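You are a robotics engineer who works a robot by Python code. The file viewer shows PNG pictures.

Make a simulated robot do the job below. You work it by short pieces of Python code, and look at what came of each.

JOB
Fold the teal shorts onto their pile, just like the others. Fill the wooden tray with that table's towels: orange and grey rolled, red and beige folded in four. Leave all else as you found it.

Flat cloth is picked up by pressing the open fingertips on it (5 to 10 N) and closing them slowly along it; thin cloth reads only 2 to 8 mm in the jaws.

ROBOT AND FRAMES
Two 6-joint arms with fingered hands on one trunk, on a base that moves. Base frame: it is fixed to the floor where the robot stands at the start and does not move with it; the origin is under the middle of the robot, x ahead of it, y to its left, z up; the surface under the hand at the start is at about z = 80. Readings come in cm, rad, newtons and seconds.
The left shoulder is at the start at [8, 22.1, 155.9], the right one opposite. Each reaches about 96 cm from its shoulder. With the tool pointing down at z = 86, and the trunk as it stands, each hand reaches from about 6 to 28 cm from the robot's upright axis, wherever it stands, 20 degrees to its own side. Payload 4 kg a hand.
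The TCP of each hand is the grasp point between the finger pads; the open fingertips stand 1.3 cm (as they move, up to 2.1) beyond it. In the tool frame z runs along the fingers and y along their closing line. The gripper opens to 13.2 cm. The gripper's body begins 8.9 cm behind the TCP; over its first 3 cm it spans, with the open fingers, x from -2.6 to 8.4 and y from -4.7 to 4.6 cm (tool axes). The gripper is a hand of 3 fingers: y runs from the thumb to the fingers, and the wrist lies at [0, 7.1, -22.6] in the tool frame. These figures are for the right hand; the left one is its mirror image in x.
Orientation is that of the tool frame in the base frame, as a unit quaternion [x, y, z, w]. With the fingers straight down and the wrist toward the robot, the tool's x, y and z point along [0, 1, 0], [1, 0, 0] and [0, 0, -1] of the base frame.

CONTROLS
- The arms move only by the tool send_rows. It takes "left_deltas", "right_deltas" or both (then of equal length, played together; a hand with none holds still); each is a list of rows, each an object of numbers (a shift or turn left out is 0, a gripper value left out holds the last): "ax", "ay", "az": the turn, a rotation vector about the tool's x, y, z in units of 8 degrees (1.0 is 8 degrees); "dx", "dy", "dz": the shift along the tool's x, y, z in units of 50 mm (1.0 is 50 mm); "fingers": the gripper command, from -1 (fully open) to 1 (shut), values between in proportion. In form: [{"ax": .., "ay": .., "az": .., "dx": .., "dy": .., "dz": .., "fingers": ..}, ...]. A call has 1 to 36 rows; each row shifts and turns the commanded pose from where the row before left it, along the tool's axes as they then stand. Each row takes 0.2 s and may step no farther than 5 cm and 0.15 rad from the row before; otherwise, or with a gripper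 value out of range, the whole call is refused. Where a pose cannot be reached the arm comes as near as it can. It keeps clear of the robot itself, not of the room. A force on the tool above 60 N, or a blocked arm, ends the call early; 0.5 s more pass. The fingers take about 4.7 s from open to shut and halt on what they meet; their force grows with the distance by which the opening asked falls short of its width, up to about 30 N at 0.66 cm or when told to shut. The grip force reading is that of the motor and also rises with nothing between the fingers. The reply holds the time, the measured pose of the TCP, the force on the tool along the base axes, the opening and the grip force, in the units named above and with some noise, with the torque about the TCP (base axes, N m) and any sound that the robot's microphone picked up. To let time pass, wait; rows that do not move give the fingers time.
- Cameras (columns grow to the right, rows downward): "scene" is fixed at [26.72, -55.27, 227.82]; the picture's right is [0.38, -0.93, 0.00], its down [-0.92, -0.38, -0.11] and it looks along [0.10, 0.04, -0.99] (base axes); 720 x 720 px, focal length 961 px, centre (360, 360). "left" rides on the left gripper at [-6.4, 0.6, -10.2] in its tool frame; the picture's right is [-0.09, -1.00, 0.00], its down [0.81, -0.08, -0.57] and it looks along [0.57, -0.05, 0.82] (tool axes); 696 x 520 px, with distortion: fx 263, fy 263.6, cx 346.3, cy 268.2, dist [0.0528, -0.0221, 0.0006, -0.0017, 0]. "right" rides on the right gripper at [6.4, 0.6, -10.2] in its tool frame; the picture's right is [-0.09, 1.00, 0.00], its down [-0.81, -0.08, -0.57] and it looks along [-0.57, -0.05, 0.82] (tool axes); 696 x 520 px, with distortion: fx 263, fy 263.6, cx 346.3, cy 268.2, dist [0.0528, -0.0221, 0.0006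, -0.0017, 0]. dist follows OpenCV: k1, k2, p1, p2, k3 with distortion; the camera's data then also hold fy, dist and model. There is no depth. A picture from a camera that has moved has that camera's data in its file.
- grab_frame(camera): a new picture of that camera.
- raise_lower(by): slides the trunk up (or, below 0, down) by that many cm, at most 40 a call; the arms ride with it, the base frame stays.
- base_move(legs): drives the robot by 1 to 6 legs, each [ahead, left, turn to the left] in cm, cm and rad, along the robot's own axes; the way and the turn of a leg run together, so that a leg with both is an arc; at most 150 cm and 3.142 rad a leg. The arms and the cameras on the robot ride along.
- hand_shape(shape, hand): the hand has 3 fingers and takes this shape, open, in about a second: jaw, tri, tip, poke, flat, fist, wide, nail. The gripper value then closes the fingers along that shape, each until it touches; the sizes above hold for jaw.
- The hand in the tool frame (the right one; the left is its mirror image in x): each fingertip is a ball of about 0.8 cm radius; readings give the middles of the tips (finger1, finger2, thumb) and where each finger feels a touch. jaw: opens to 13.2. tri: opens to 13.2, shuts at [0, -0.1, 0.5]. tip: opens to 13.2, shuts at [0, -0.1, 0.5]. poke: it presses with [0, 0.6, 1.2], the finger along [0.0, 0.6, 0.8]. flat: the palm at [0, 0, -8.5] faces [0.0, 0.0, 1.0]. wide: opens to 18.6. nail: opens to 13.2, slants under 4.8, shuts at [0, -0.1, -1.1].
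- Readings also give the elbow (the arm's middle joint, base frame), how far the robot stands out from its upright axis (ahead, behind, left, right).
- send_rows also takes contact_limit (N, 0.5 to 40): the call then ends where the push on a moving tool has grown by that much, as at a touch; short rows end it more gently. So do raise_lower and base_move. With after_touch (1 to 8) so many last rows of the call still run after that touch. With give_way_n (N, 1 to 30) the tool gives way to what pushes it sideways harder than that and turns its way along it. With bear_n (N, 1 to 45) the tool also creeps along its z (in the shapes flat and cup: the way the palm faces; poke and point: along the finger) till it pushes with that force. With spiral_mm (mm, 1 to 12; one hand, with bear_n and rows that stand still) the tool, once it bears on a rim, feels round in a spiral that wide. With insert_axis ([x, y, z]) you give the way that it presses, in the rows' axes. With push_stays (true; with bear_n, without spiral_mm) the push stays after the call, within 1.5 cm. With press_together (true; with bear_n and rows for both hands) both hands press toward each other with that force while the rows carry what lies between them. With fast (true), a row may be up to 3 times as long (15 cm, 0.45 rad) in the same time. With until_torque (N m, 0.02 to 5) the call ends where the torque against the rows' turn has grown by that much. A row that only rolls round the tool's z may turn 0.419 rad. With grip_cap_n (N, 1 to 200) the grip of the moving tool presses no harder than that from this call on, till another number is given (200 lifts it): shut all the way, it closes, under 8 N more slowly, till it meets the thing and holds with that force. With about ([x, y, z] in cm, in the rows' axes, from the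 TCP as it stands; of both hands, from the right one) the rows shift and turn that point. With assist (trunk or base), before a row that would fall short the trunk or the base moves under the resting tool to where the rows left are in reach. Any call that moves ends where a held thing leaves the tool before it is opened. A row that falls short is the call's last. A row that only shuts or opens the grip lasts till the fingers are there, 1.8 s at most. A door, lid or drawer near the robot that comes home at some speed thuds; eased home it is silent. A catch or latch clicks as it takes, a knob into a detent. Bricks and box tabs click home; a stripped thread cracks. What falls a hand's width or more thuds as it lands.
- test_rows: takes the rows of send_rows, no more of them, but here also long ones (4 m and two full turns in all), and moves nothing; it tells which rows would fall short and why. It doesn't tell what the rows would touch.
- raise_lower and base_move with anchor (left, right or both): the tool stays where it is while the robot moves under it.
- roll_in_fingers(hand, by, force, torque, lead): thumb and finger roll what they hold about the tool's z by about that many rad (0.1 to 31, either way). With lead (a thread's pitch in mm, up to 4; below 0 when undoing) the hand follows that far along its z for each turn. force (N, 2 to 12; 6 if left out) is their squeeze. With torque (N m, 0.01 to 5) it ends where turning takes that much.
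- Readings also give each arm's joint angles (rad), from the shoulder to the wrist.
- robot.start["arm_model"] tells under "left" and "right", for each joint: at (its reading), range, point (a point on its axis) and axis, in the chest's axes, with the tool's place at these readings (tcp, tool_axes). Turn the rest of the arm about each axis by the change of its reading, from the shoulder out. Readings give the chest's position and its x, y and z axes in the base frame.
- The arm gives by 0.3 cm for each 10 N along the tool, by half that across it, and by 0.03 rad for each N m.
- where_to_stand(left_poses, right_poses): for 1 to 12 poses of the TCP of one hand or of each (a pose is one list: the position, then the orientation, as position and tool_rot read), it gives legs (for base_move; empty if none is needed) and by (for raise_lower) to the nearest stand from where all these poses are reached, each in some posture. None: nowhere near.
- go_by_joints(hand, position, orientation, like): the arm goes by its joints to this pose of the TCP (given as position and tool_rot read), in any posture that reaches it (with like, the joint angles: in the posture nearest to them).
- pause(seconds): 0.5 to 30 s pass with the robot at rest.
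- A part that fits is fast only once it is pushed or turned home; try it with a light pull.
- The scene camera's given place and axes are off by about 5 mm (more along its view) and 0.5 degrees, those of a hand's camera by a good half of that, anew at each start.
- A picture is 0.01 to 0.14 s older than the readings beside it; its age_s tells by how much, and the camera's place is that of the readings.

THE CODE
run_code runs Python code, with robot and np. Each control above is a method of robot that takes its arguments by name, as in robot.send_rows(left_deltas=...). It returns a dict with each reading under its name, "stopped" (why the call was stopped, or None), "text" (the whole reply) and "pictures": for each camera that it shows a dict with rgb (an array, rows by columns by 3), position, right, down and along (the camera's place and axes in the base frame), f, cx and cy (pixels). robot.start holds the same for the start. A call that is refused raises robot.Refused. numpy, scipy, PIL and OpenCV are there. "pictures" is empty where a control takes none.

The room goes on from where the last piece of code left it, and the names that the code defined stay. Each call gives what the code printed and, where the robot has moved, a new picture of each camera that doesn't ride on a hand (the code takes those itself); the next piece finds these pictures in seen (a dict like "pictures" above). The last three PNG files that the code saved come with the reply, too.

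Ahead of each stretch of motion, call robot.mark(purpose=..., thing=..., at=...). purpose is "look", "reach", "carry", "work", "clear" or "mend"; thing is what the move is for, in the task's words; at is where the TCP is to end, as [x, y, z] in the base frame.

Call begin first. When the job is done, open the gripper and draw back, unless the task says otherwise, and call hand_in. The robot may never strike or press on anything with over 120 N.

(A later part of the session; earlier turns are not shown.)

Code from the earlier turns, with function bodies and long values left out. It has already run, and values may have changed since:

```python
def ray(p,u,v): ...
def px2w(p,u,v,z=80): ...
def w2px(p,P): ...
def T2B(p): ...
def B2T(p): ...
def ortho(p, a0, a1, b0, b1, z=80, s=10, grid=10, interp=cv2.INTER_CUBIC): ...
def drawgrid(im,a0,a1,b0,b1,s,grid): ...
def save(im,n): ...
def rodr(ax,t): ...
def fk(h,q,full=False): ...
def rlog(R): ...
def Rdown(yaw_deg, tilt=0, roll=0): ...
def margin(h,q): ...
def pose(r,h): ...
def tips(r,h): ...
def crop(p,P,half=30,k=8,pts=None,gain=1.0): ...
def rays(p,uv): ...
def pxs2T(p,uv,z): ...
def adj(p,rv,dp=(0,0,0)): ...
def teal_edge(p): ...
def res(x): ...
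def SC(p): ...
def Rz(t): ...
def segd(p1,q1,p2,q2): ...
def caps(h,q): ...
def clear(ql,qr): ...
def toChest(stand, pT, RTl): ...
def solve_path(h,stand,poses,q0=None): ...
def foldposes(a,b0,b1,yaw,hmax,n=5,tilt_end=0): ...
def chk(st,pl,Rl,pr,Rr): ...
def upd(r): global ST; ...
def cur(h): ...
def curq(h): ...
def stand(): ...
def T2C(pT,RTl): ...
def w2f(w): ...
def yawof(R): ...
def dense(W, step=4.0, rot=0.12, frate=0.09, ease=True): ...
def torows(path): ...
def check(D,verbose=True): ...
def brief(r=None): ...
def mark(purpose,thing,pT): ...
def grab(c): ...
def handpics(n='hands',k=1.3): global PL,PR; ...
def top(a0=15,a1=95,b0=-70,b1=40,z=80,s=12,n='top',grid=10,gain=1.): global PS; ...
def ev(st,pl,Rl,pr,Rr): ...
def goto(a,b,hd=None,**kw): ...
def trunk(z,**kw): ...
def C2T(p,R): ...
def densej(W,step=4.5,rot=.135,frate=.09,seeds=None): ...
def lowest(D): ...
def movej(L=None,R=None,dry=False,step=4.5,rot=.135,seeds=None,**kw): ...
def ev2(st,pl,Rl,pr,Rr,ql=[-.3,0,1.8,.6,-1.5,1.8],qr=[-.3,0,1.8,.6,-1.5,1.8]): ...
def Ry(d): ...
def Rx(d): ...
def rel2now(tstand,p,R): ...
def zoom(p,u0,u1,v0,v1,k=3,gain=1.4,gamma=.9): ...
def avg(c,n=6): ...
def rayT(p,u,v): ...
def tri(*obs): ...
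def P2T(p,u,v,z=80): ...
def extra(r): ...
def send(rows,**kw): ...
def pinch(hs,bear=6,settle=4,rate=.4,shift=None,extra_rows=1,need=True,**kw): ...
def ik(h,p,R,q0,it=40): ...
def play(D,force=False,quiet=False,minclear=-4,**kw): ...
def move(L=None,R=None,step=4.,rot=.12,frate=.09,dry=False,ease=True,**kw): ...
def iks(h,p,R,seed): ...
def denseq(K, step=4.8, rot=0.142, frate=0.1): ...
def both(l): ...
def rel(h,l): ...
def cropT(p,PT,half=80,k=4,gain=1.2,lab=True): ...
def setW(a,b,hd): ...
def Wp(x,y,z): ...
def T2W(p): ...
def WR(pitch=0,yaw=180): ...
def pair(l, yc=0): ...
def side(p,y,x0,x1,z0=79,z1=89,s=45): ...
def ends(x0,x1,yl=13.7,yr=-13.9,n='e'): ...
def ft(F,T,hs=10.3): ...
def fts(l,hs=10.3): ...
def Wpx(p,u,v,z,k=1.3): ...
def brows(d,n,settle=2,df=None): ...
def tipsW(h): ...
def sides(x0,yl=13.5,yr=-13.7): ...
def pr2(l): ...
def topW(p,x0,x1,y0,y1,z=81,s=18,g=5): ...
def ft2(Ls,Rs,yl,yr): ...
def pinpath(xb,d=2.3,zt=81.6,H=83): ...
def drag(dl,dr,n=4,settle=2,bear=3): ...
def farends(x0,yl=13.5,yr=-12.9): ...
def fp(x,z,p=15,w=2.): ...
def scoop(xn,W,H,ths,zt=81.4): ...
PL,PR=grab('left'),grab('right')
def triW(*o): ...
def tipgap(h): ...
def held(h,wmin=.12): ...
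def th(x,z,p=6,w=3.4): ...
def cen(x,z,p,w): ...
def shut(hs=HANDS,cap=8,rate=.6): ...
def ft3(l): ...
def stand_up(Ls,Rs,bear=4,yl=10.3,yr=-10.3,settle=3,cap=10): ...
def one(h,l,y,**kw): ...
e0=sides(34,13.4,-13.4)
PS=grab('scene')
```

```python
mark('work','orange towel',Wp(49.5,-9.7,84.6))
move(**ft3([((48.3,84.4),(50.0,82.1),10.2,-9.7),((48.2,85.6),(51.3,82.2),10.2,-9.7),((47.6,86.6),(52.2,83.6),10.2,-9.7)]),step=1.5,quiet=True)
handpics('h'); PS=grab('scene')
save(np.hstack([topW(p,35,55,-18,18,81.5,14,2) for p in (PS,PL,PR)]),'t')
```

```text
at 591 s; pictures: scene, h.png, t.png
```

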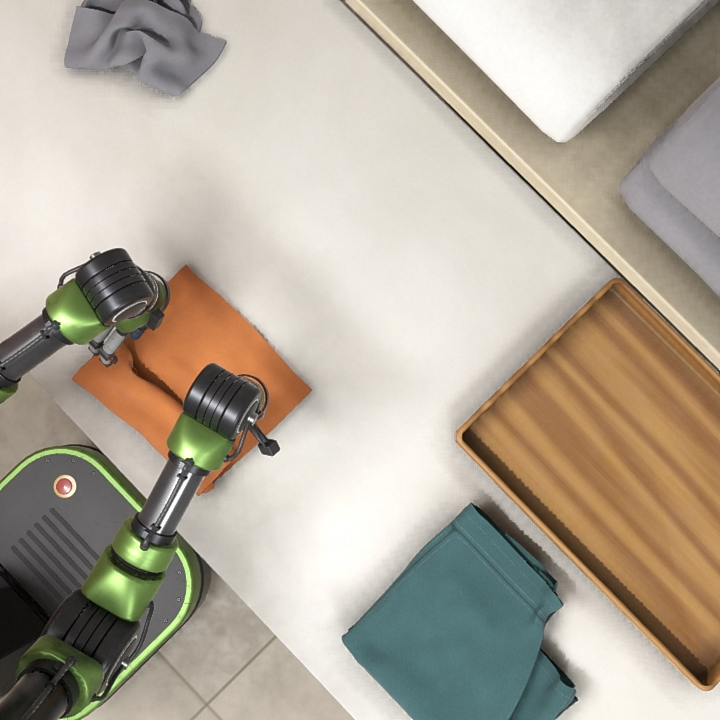

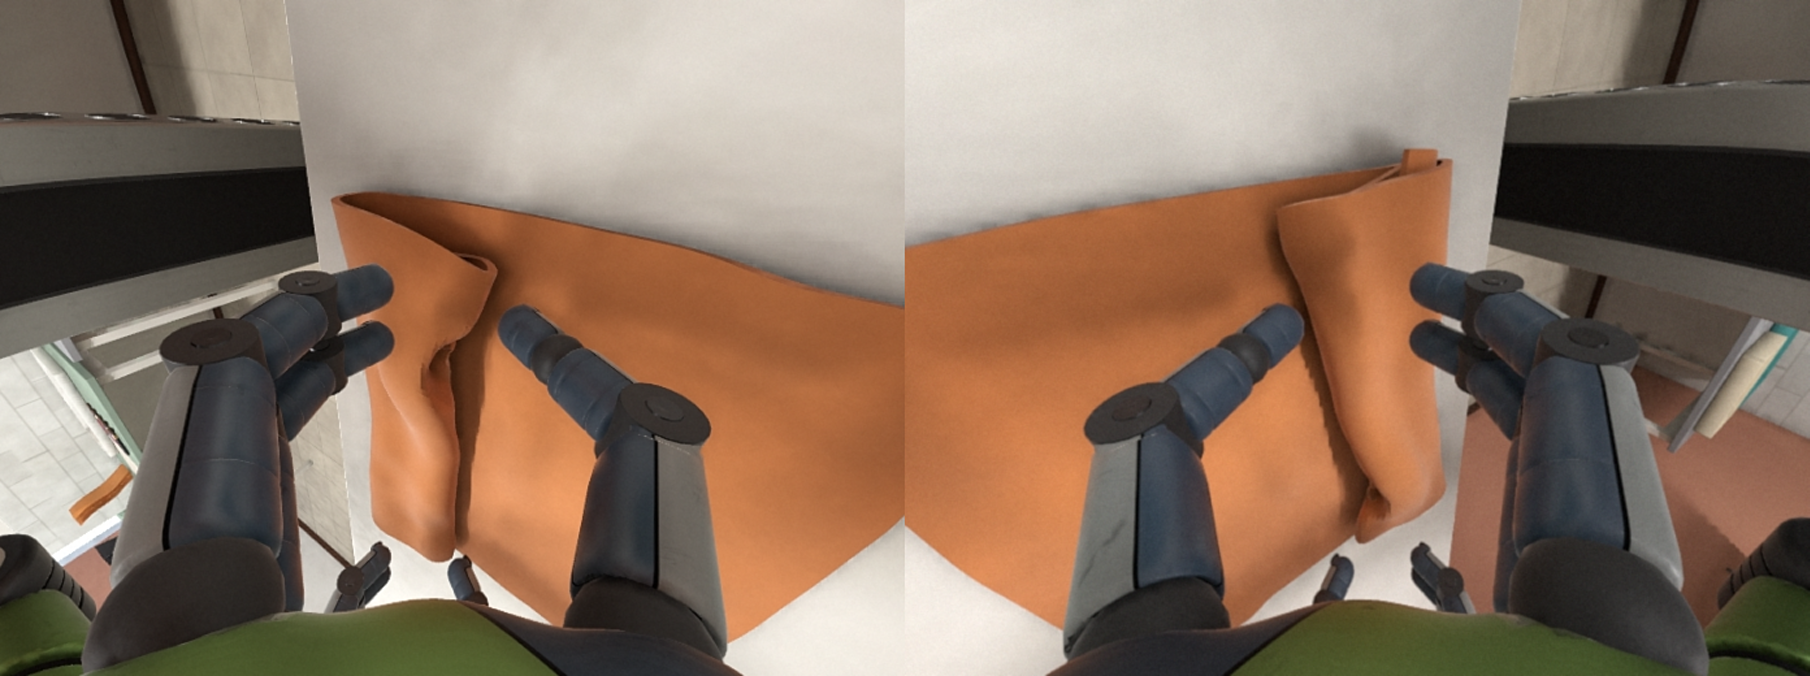

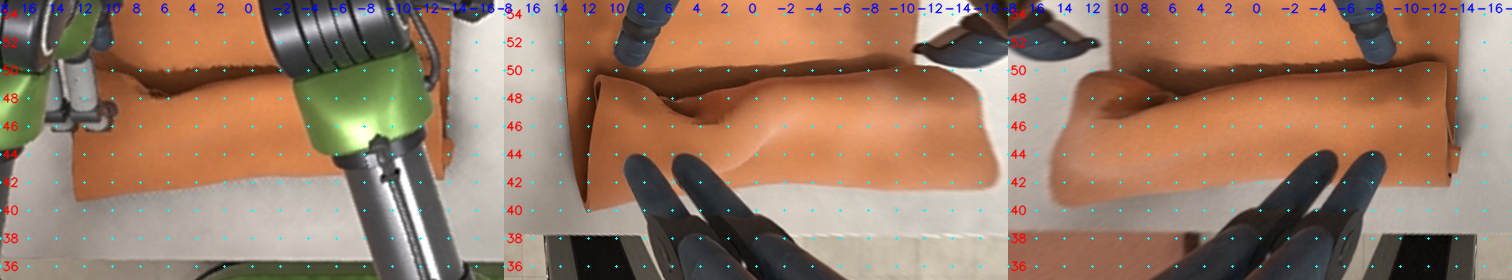

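```python
print(T2W(P2T(PS,186,265,80.3)),T2W(P2T(PS,311,390,80.3)))
mark('mend','orange towel',Wp(66,-10.5,85))
move(**pair([(53,87.5,-25,10.1,4.),(60,88.5,-8,10.4,3.8),(65,86,-2,10.5,3.8)],yc=0))
handpics('h'); save(np.hstack([topW(p,56,74,-18,18,80.3,22,2) for p in (PL,PR)]),'t')
```

```text
[65.12126144 13.3997099  80.3       ] [ 65.42126144 -14.1002901   80.3       ]
8 rows {'left': 'err 0.00@0 marg 0.07 jump 0.10 zlink 104 q [-0.21, 0.38, 1.41, -0.14, -1.14, -2.92]', 'right': 'err 0.00@0 marg 0.11 jump 0.10 zlink 104 q [-0.24, 0.39, 1.39, -0.16, -1.14, -2.88]'} clear 6.7@0
L [47.4 -3.  86.1] yaw 180 z [-0.03 -0.   -1.  ] w 3.74 g 0.1 F [ 0.1  0.  -0.1] tipz [85.6 85.7 85.6]
R [ 47.4 -23.9  86. ] yaw -180 z [-0.04  0.   -1.  ] w 3.78 g 0.1 F [-0.3  0.3  1.1] tipz [85.5 85.4 85.4]
t 593.7 stand [-17.6 -14.4   0.1 138.5] stopped: None
at 594 s; pictures: scene, h.png, t.png
```

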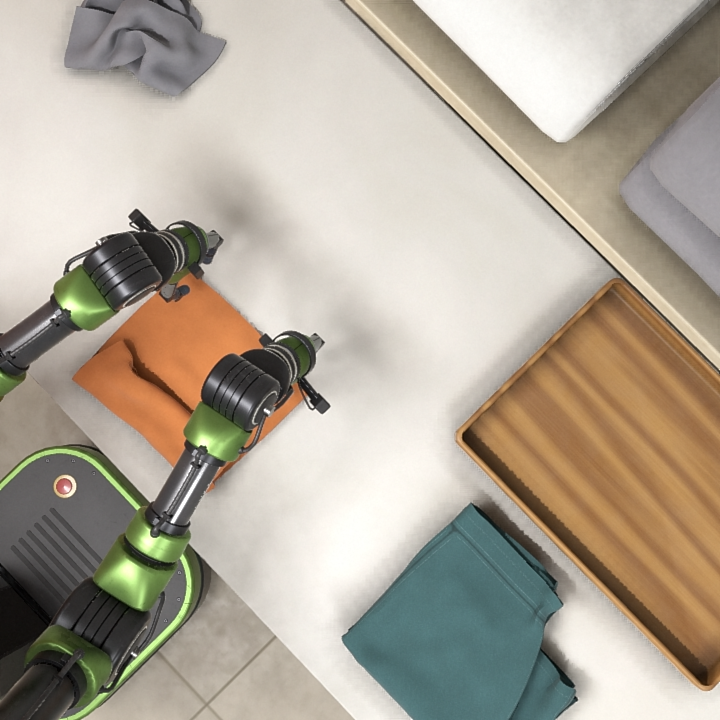

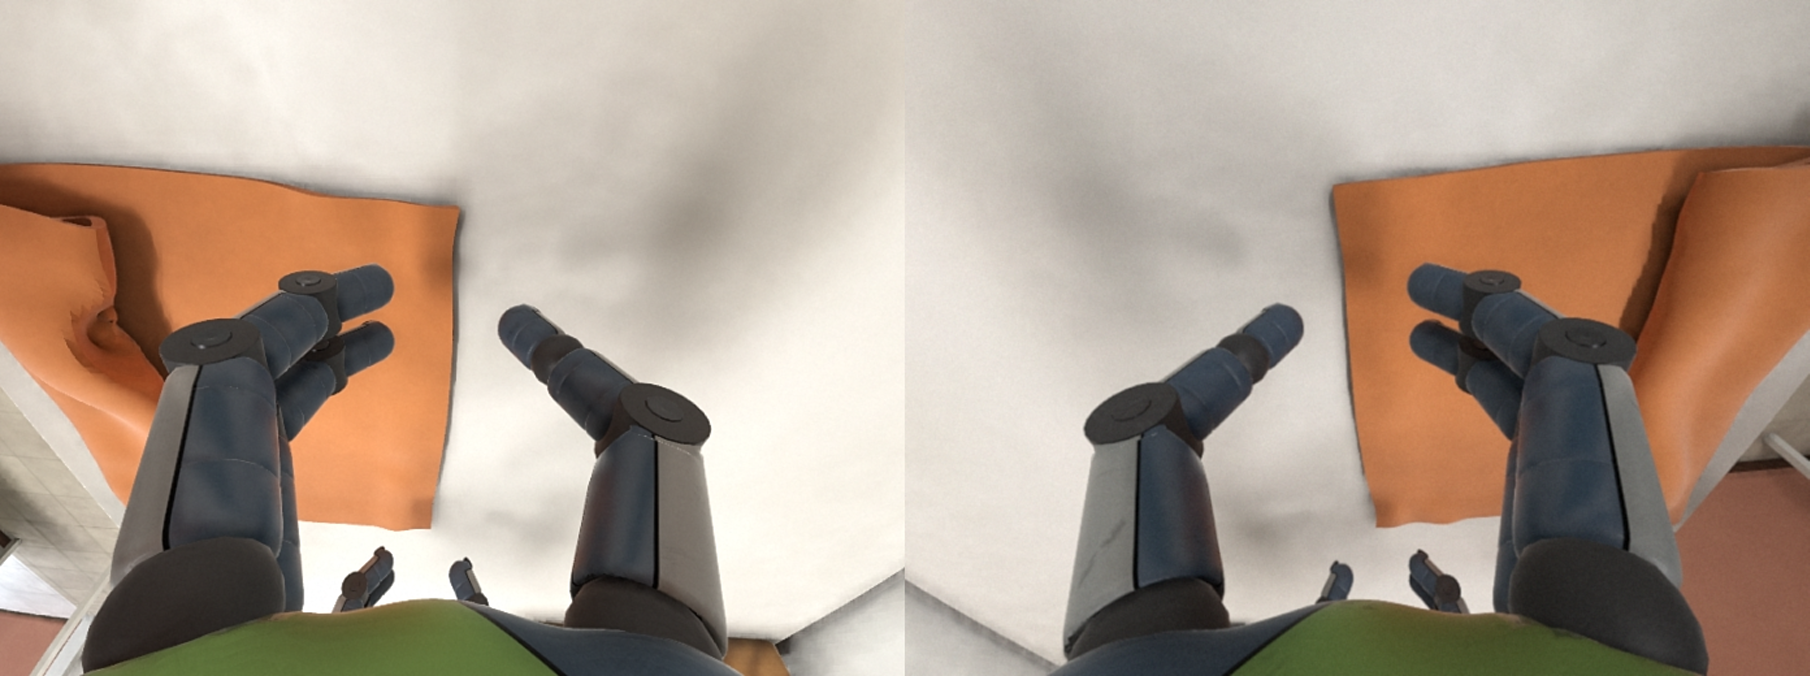

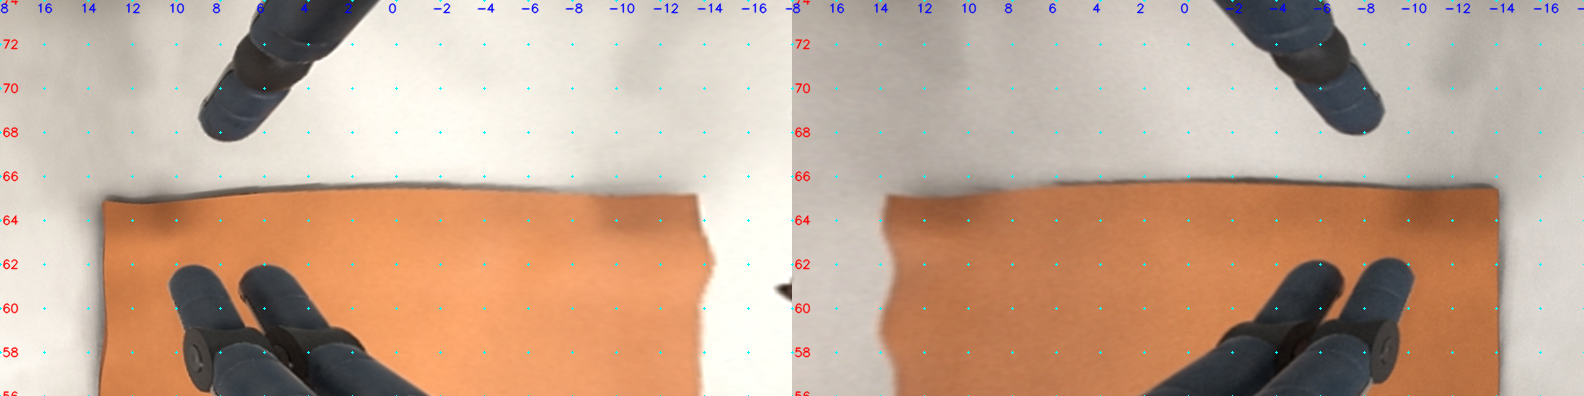

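```python
mark('mend','orange towel',Wp(62.1,-10.7,81.7))
move(L=[(Wp(62,10.0,83.6),WR(-2)),(Wp(61.6,10.0,82.0),WR(-2))],R=[(Wp(62.5,-10.7,83.6),WR(-2)),(Wp(62.15,-10.7,82.0),WR(-2))],step=1.8,quiet=True)
pinch(['left','right'],bear=7,settle=3,grip_cap_n=12,need=False); print(tipgap('left'),tipgap('right'))
handpics('h')
```

```text
L [44.1 -3.6 81.5] yaw 180 z [-0.03 -0.   -1.  ] w 1.09 g 12.0 F [ 1.2 -0.1  7.5] tipz [81.1 81.2 81.2]
R [ 44.5 -24.2  81.5] yaw -180 z [-0.03 -0.   -1.  ] w 1.01 g 12.1 F [-0.6  1.5  7.1] tipz [81.2 81.2 81.4]
t 601.3 stand [-17.6 -14.4   0.1 138.5] stopped: None
1.815 1.7850000000000001
at 601 s; pictures: scene, h.png
```

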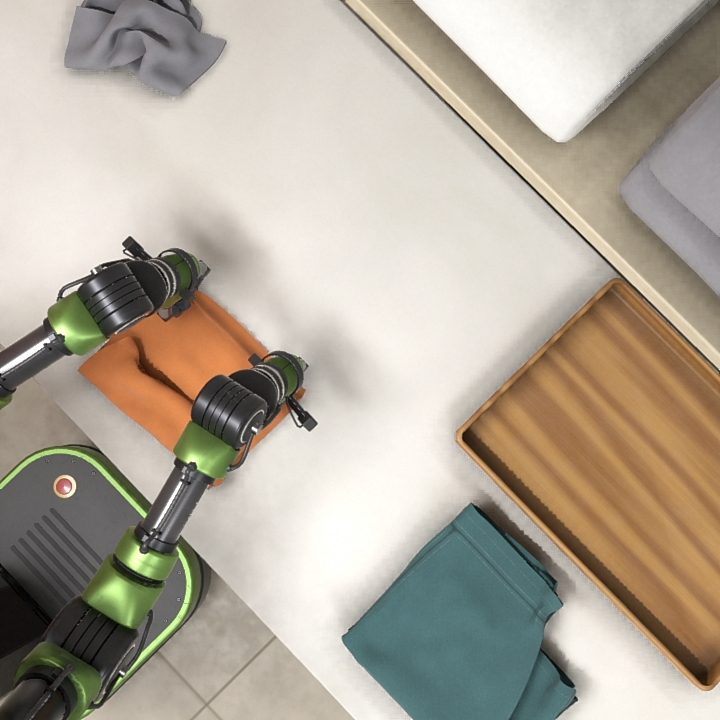

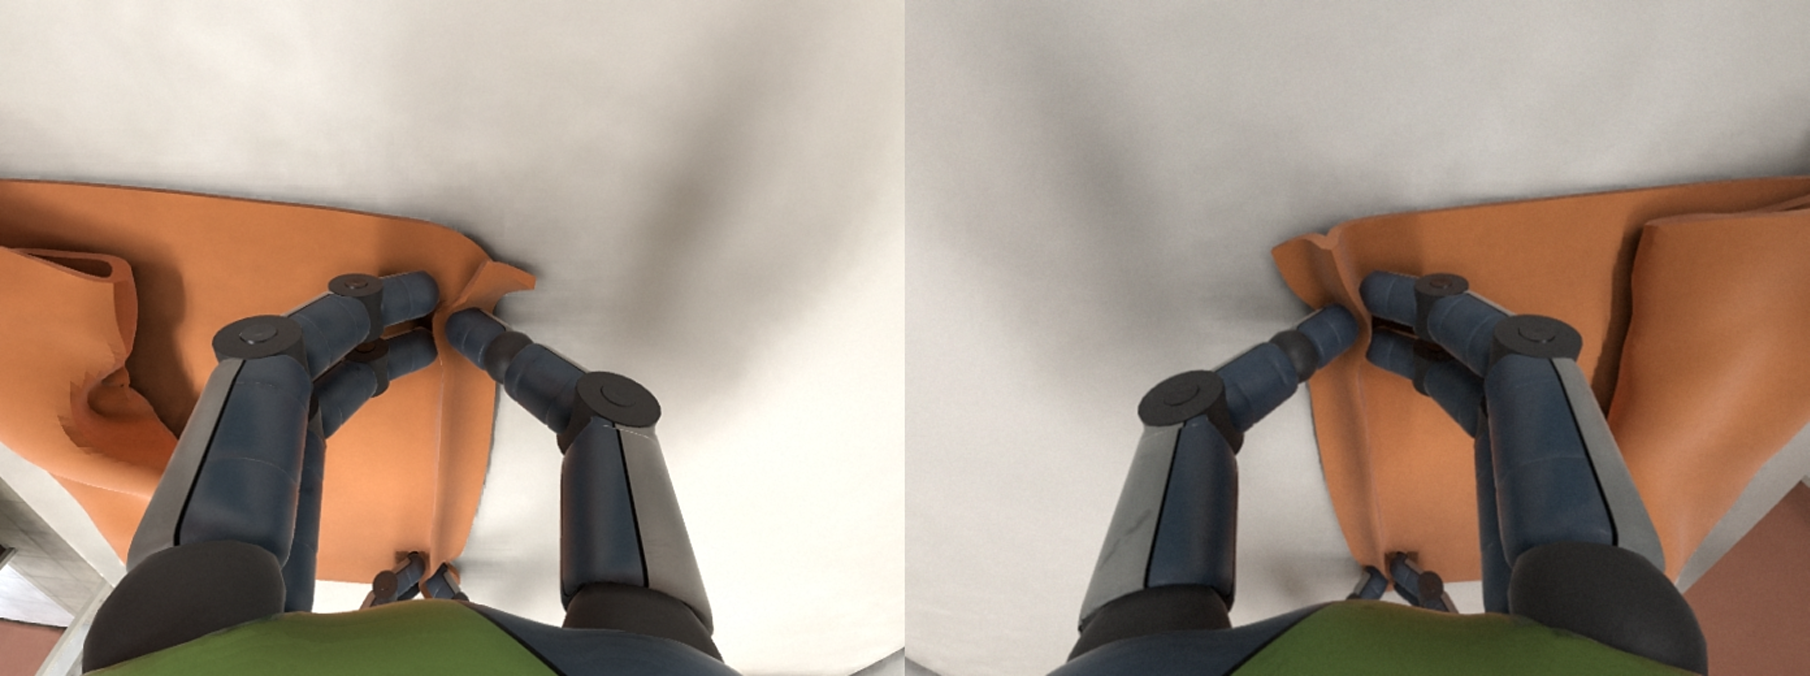

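```python
mark('mend','orange towel',Wp(82,-10.5,128.5))
move(**pair([(60,90,8,10.38),(60,104,30,10.4),(69,121,55,10.42),(78,128.5,64,10.42),(82,128.5,64,10.42)],yc=-.2))
handpics('h')
```

```text
17 rows {'left': 'err 0.00@0 marg 0.08 jump 0.14 zlink 102 q [-0.21, 0.63, 1.73, -0.38, -0.57, -2.87]', 'right': 'err 0.00@0 marg 0.12 jump 0.15 zlink 102 q [-0.24, 0.63, 1.72, -0.44, -0.58, -2.82]'} clear 7.7@0
L [ 64.5  -3.3 128.2] yaw 180 z [ 0.9   0.   -0.44] w 0.66 g 12.0 F [-1.8 -0.7 -3.4] tipz [127.3 127.3 128.8]
R [ 64.5 -24.2 128.2] yaw -180 z [ 0.9  -0.   -0.44] w 0.94 g 11.8 F [-1.7  3.5  4. ] tipz [127.4 127.4 128.9]
t 605.4 stand [-17.6 -14.4   0.1 138.5] stopped: None
at 605 s; pictures: scene, h.png
```

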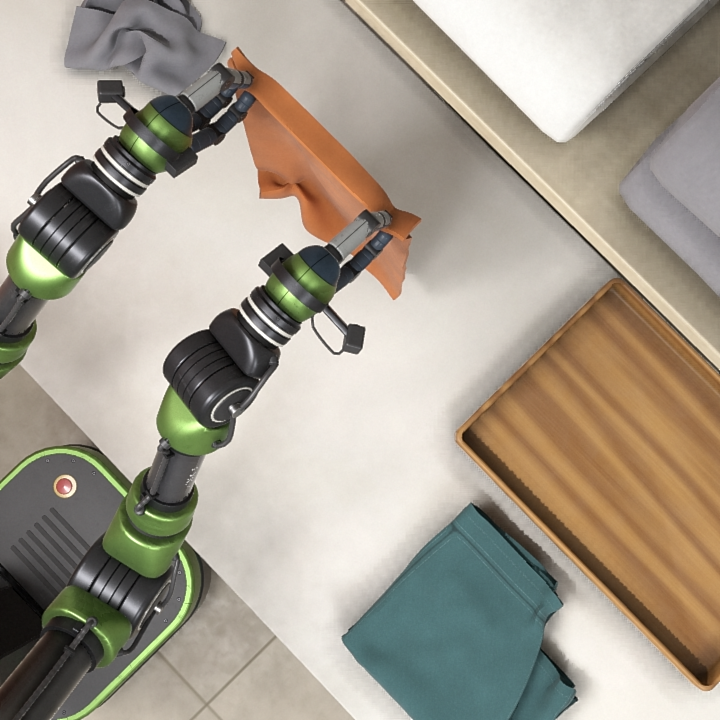

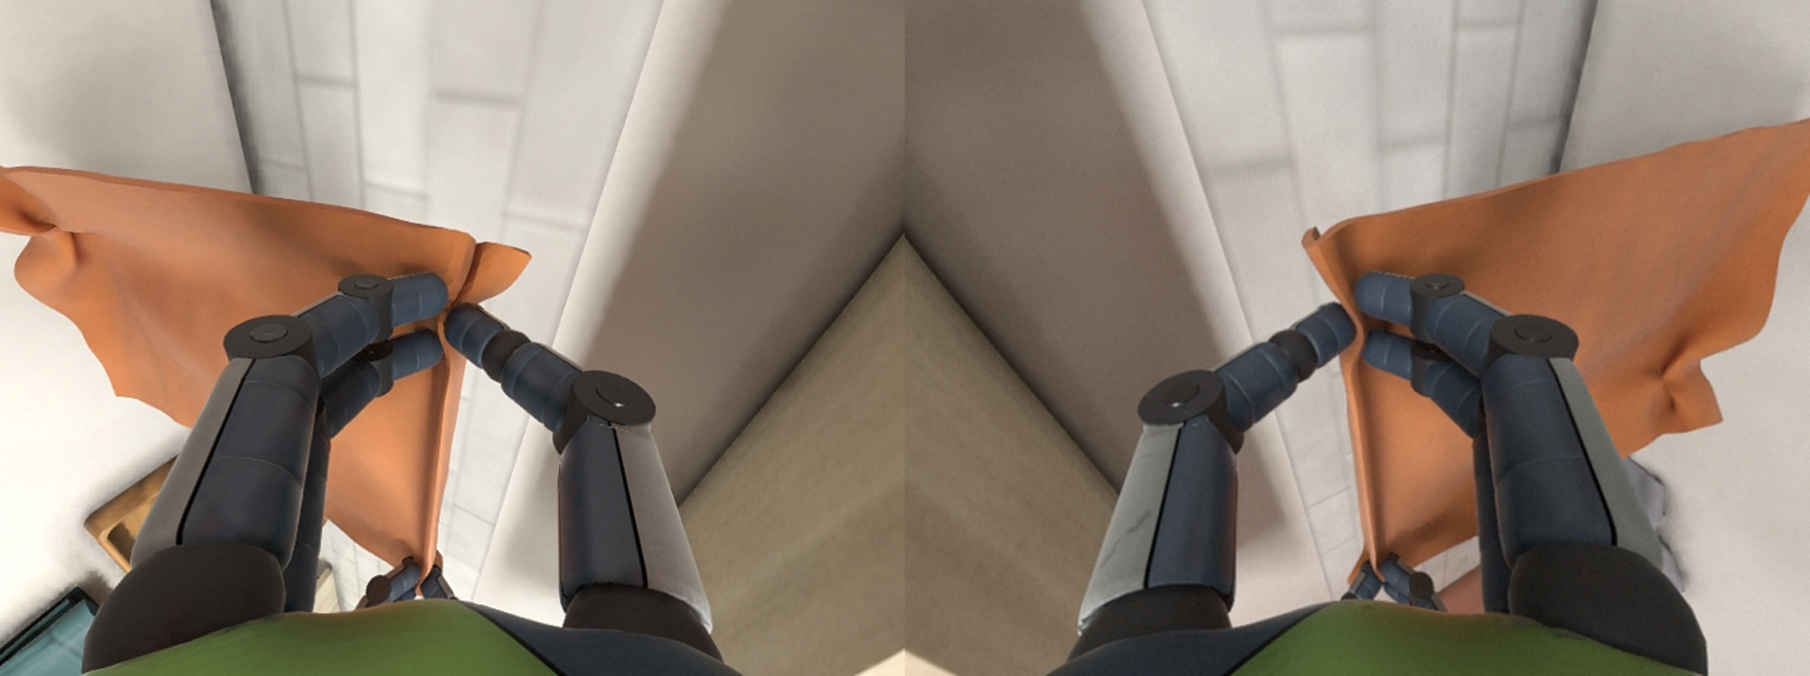

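```python
mark('work','orange towel',Wp(36.5,-10.5,83.5))
move(**pair([(79,124,58,10.42),(71,116,50,10.42),(59,104,42,10.42),(47,92,32,10.42),(39.5,85,18,10.42),(36.5,83.3,0,10.42)],yc=-.2),step=3.2)
e=sides(31,13.3,-13.7); PS=grab('scene'); save(topW(PS,30,86,-20,20,80.4,14),'t'); save(e,'e'); print(tipgap('left'),tipgap('right'))
```

```text
24 rows {'left': 'err 0.01@1 marg 0.11 jump 0.11 zlink 101 q [-0.47, -0.38, 2.17, -0.32, -1.16, -2.64]', 'right': 'err 0.01@1 marg 0.15 jump 0.12 zlink 101 q [-0.53, -0.36, 2.15, -0.36, -1.19, -2.58]'} clear 7.8@1
L [19.  -3.3 83.2] yaw -180 z [ 0. -0. -1.] w 0.62 g 11.5 F [ 1.2 -0.5 -0.3] tipz [82.8 82.8 82.9]
R [ 18.8 -24.   83.3] yaw 180 z [-0.  0. -1.] w 0.82 g 11.8 F [0.1 0.8 1. ] tipz [82.9 82.9 83.1]
t 610.7 stand [-17.6 -14.4   0.1 138.5] stopped: None
1.58 1.6
at 611 s; pictures: scene, h.png, t.png, e.png
```

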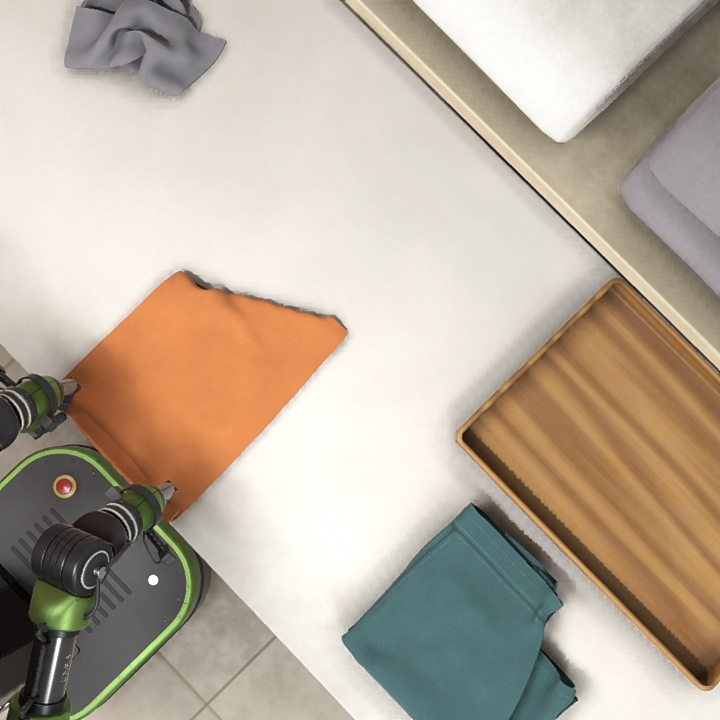

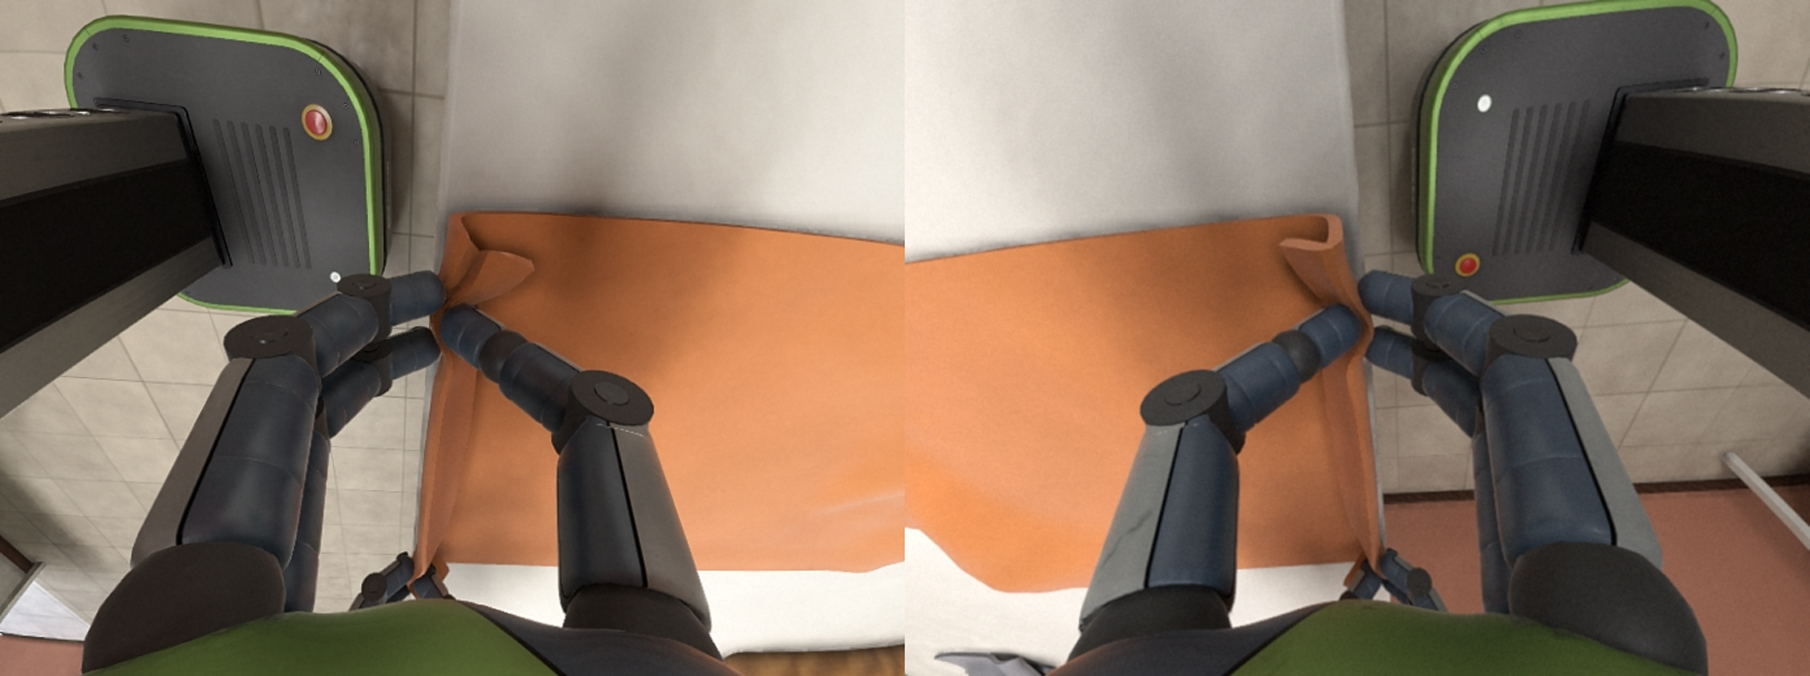

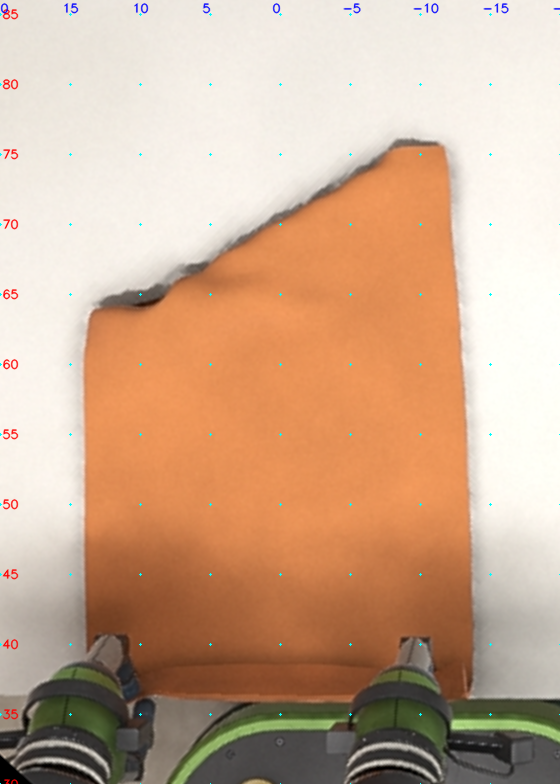

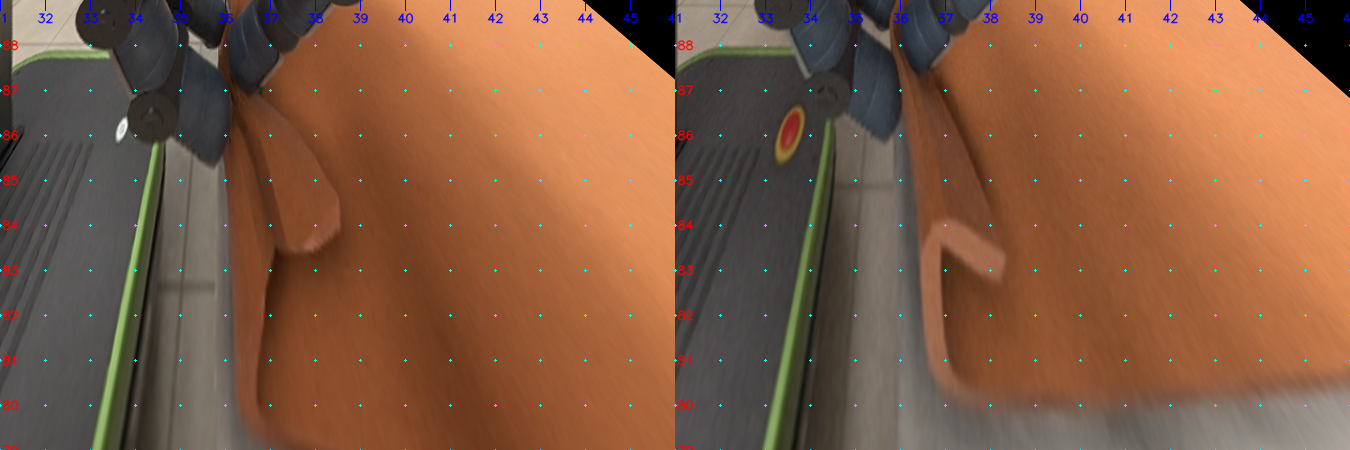

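```python
P1=pair([(45,92,28,10.42),(59,108,48,10.42),(74,121,58,10.42),(87,122.5,60,10.42)],yc=-.2)
D=move(**P1,dry=True)
print(len(D['left']))
```

```text
20 rows {'left': 'err 0.00@5 marg 0.12 jump 0.15 zlink 101 q [-0.19, 0.68, 1.48, -0.44, -0.45, -2.77]', 'right': 'err 0.00@19 marg 0.17 jump 0.15 zlink 101 q [-0.22, 0.69, 1.46, -0.51, -0.46, -2.71]'} clear 7.7@0
every row is in reach
21
at 611 s; pictures: scene
```

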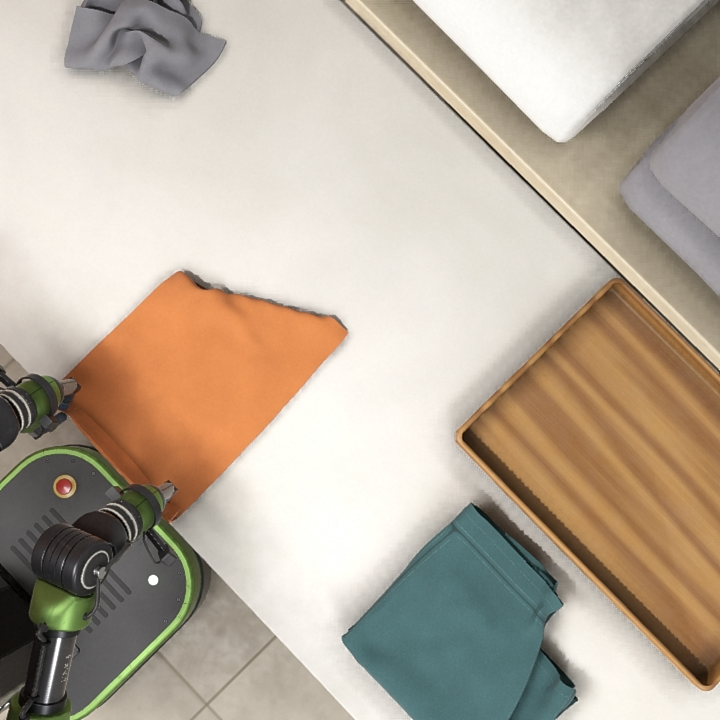

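```python
mark('mend','orange towel',Wp(90,-10.6,123))
move(**pair([(45,92,28,10.42),(59,108,48,10.42),(74,122,58,10.42),(90,123,62,10.42)],yc=-.2))
handpics('h'); print(tipgap('left'),tipgap('right'))
save(np.hstack([side(PL,13,78,100,78,126,12),side(PR,-13.7,78,100,78,126,12)]),'e')
```

```text
21 rows {'left': 'err 0.01@19 marg 0.11 jump 0.16 zlink 101 q [-0.18, 0.75, 1.34, -0.53, -0.35, -2.67]', 'right': 'err 0.01@19 marg 0.15 jump 0.16 zlink 101 q [-0.21, 0.76, 1.33, -0.62, -0.36, -2.6]'} clear 7.7@0
L [ 72.5  -3.3 122.9] yaw -180 z [ 0.88  0.   -0.48] w 0.62 g 11.9 F [-1.1  0.4 -3.6] tipz [121.9 121.9 123.4]
R [ 72.4 -24.  123.1] yaw 180 z [ 0.88 -0.   -0.47] w 0.78 g 11.9 F [-1.6  2.4  4. ] tipz [122.2 122.3 123.7]
t 616.2 stand [-17.6 -14.4   0.1 138.5] stopped: None
1.5299999999999998 1.545
at 616 s; pictures: scene, h.png, e.png
```

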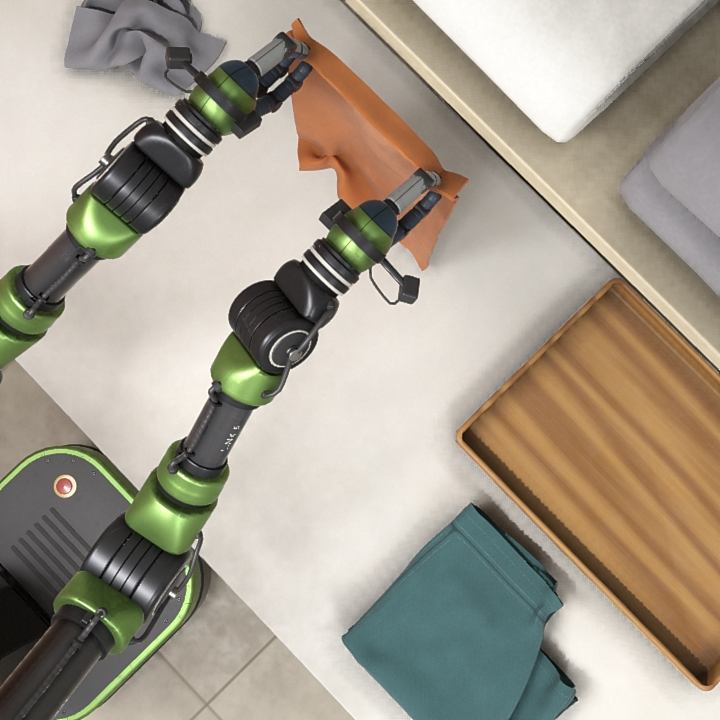

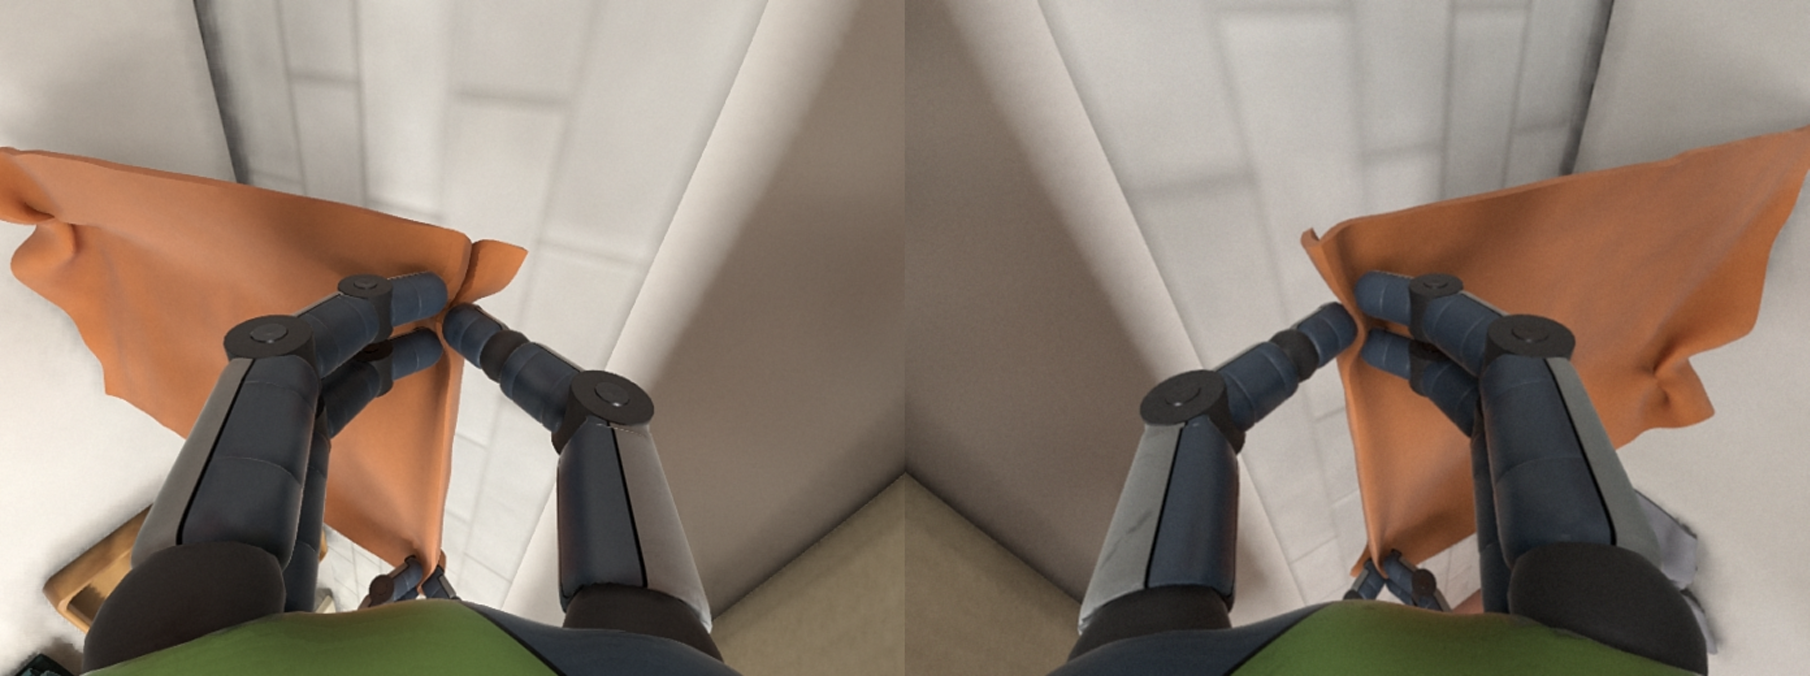

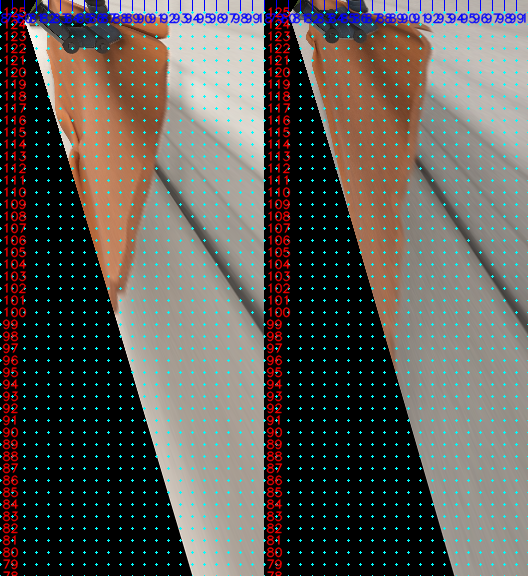

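```python
PS=seen['scene']
k=1.3
print(triW((PS,300,170),(PR,(1712-905)/k,412/k)))
print(triW((PS,424,268),(PL,105/k,393/k)))
print(triW((PL,15/k,272/k),(PR,(1752-905)/k,333/k)))
print(triW((PL,55/k,217/k),(PR,(1688-905)/k,355/k)))
save(zoom(PS,270,480,10,290,3.5),'z')
```

```text
(array([87.7, 10.9, 87.6]), [0.6, 0.6])
(array([ 90.6, -12.3,  83.7]), [1.21, 1.21])
(array([88.1,  2.7, 86.4]), [0.03, 0.03])
(array([91.2,  6.4, 87.4]), [0.38, 0.38])
at 616 s; pictures: z.png
```

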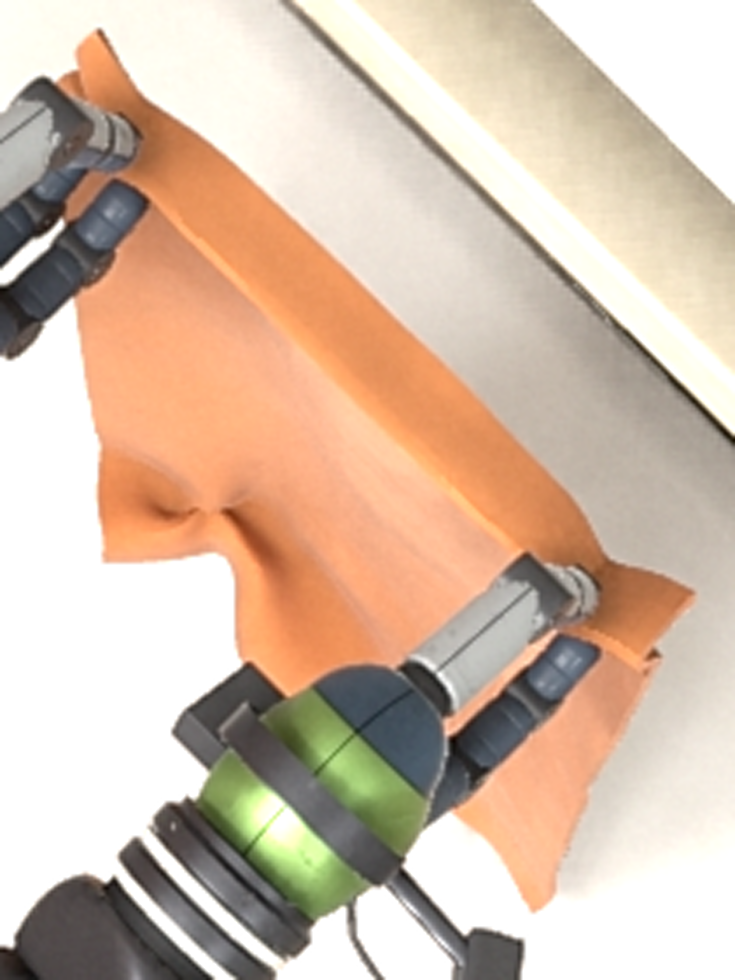

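```python
mark('work','orange towel',Wp(64,-10.6,109))
move(**pair([(90,119.8,60,10.42),(84.5,117,58,10.42),(74,113.3,52,10.42),(64,109,46,10.42)],yc=-.2),step=3.2)
handpics('h')
```

```text
12 rows {'left': 'err 0.00@4 marg 0.18 jump 0.14 zlink 102 q [-0.3, 0.09, 2.15, -0.43, -0.79, -2.81]', 'right': 'err 0.01@0 marg 0.23 jump 0.14 zlink 102 q [-0.35, 0.1, 2.13, -0.49, -0.8, -2.76]'} clear 7.6@0
L [ 46.3  -3.2 109. ] yaw 180 z [ 0.73 -0.01 -0.69] w 0.62 g 11.9 F [ 0.2 -1.7 -2.2] tipz [108.  108.1 109.3]
R [ 46.3 -24.2 109. ] yaw -180 z [ 0.72 -0.   -0.69] w 0.74 g 12.2 F [-1.8  3.6  3. ] tipz [108.2 108.2 109.5]
t 619.1 stand [-17.6 -14.4   0.1 138.5] stopped: None
at 619 s; pictures: scene, h.png
```

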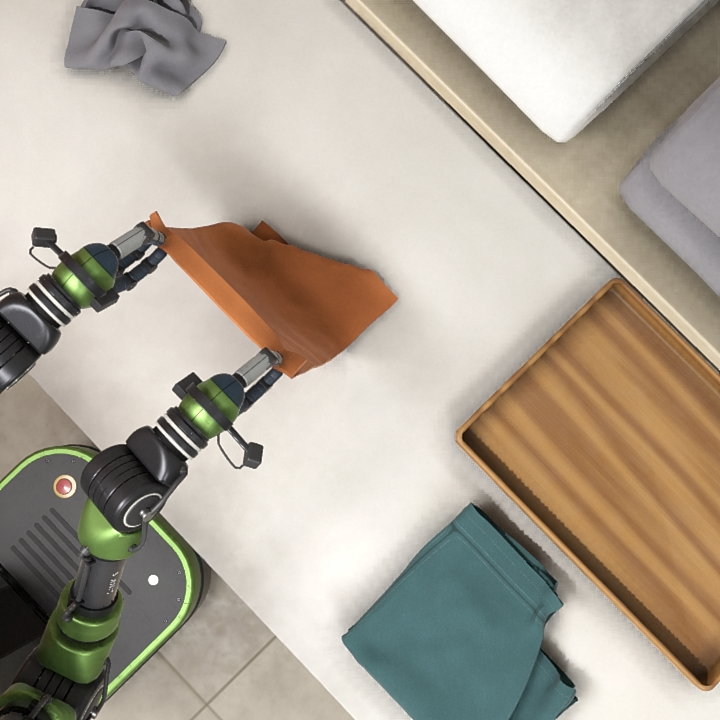

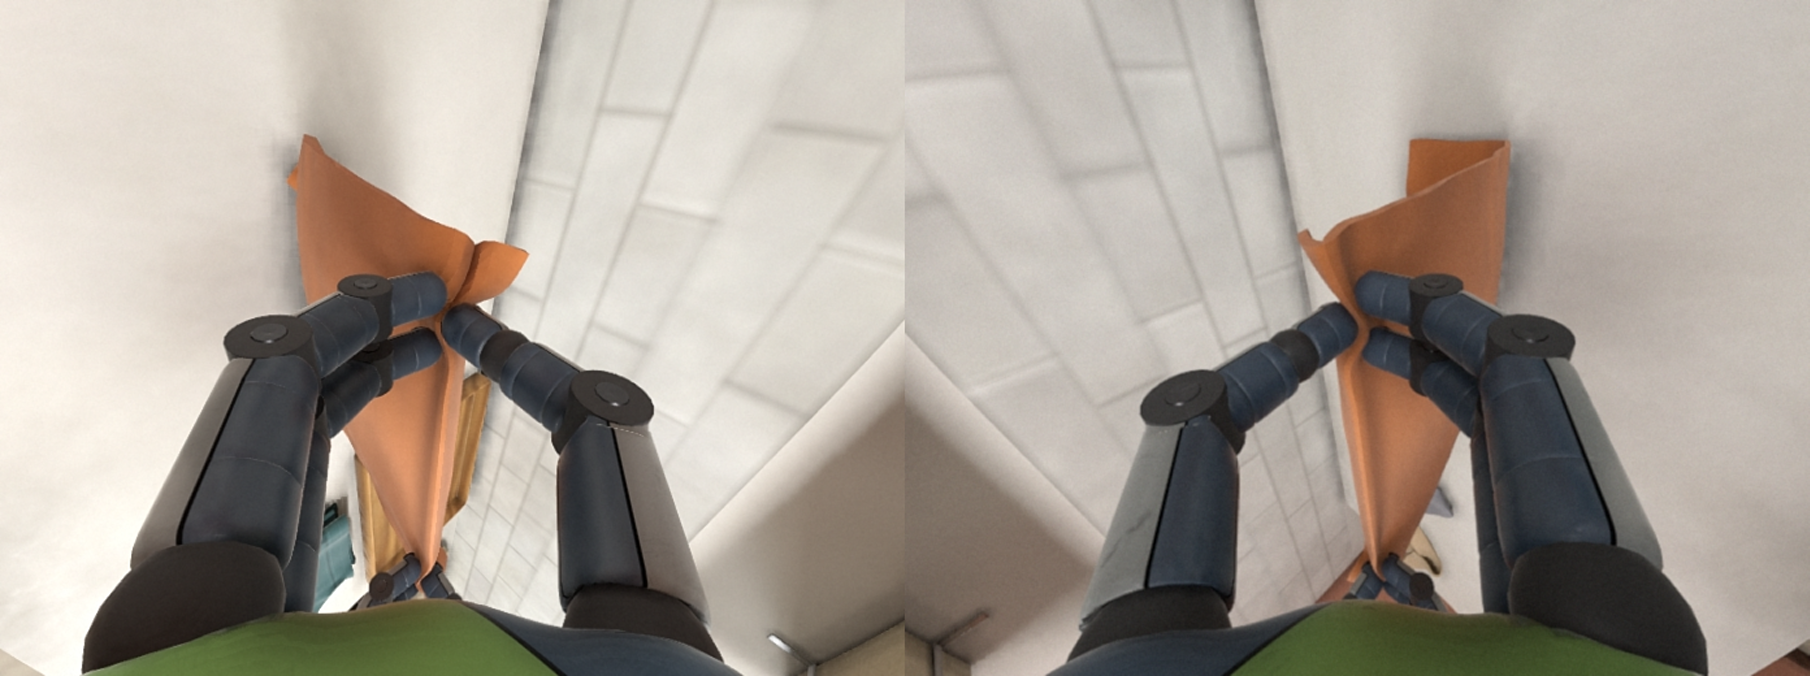

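```python
PS=grab('scene'); save(np.hstack([zoom(PS,200,410,190,380,4),zoom(PL,190,310,80,270,4)]),'z')
for uv in ((235,222),(262,222),(285,241),(397,297),(340,262)): print(uv,T2W(P2T(PS,*uv,80.8)).round(1))
print(triW((PS,232,222),(PL,305/k,135/k)), triW((PS,262,222),(PL,289/k,180/k)))
```

```text
(235, 222) [75.2 12.8 80.8]
(262, 222) [78.1  9.9 80.8]
(285, 241) [78.6  5.2 80.8]
(397, 297) [ 84.8 -13.1  80.8]
(340, 262) [82.3 -3.1 80.8]
(array([74.7, 13.1, 80.2]), [0.28, 0.28]) (array([76.7,  9.6, 75.3]), [2.51, 2.51])
at 620 s; pictures: z.png
```

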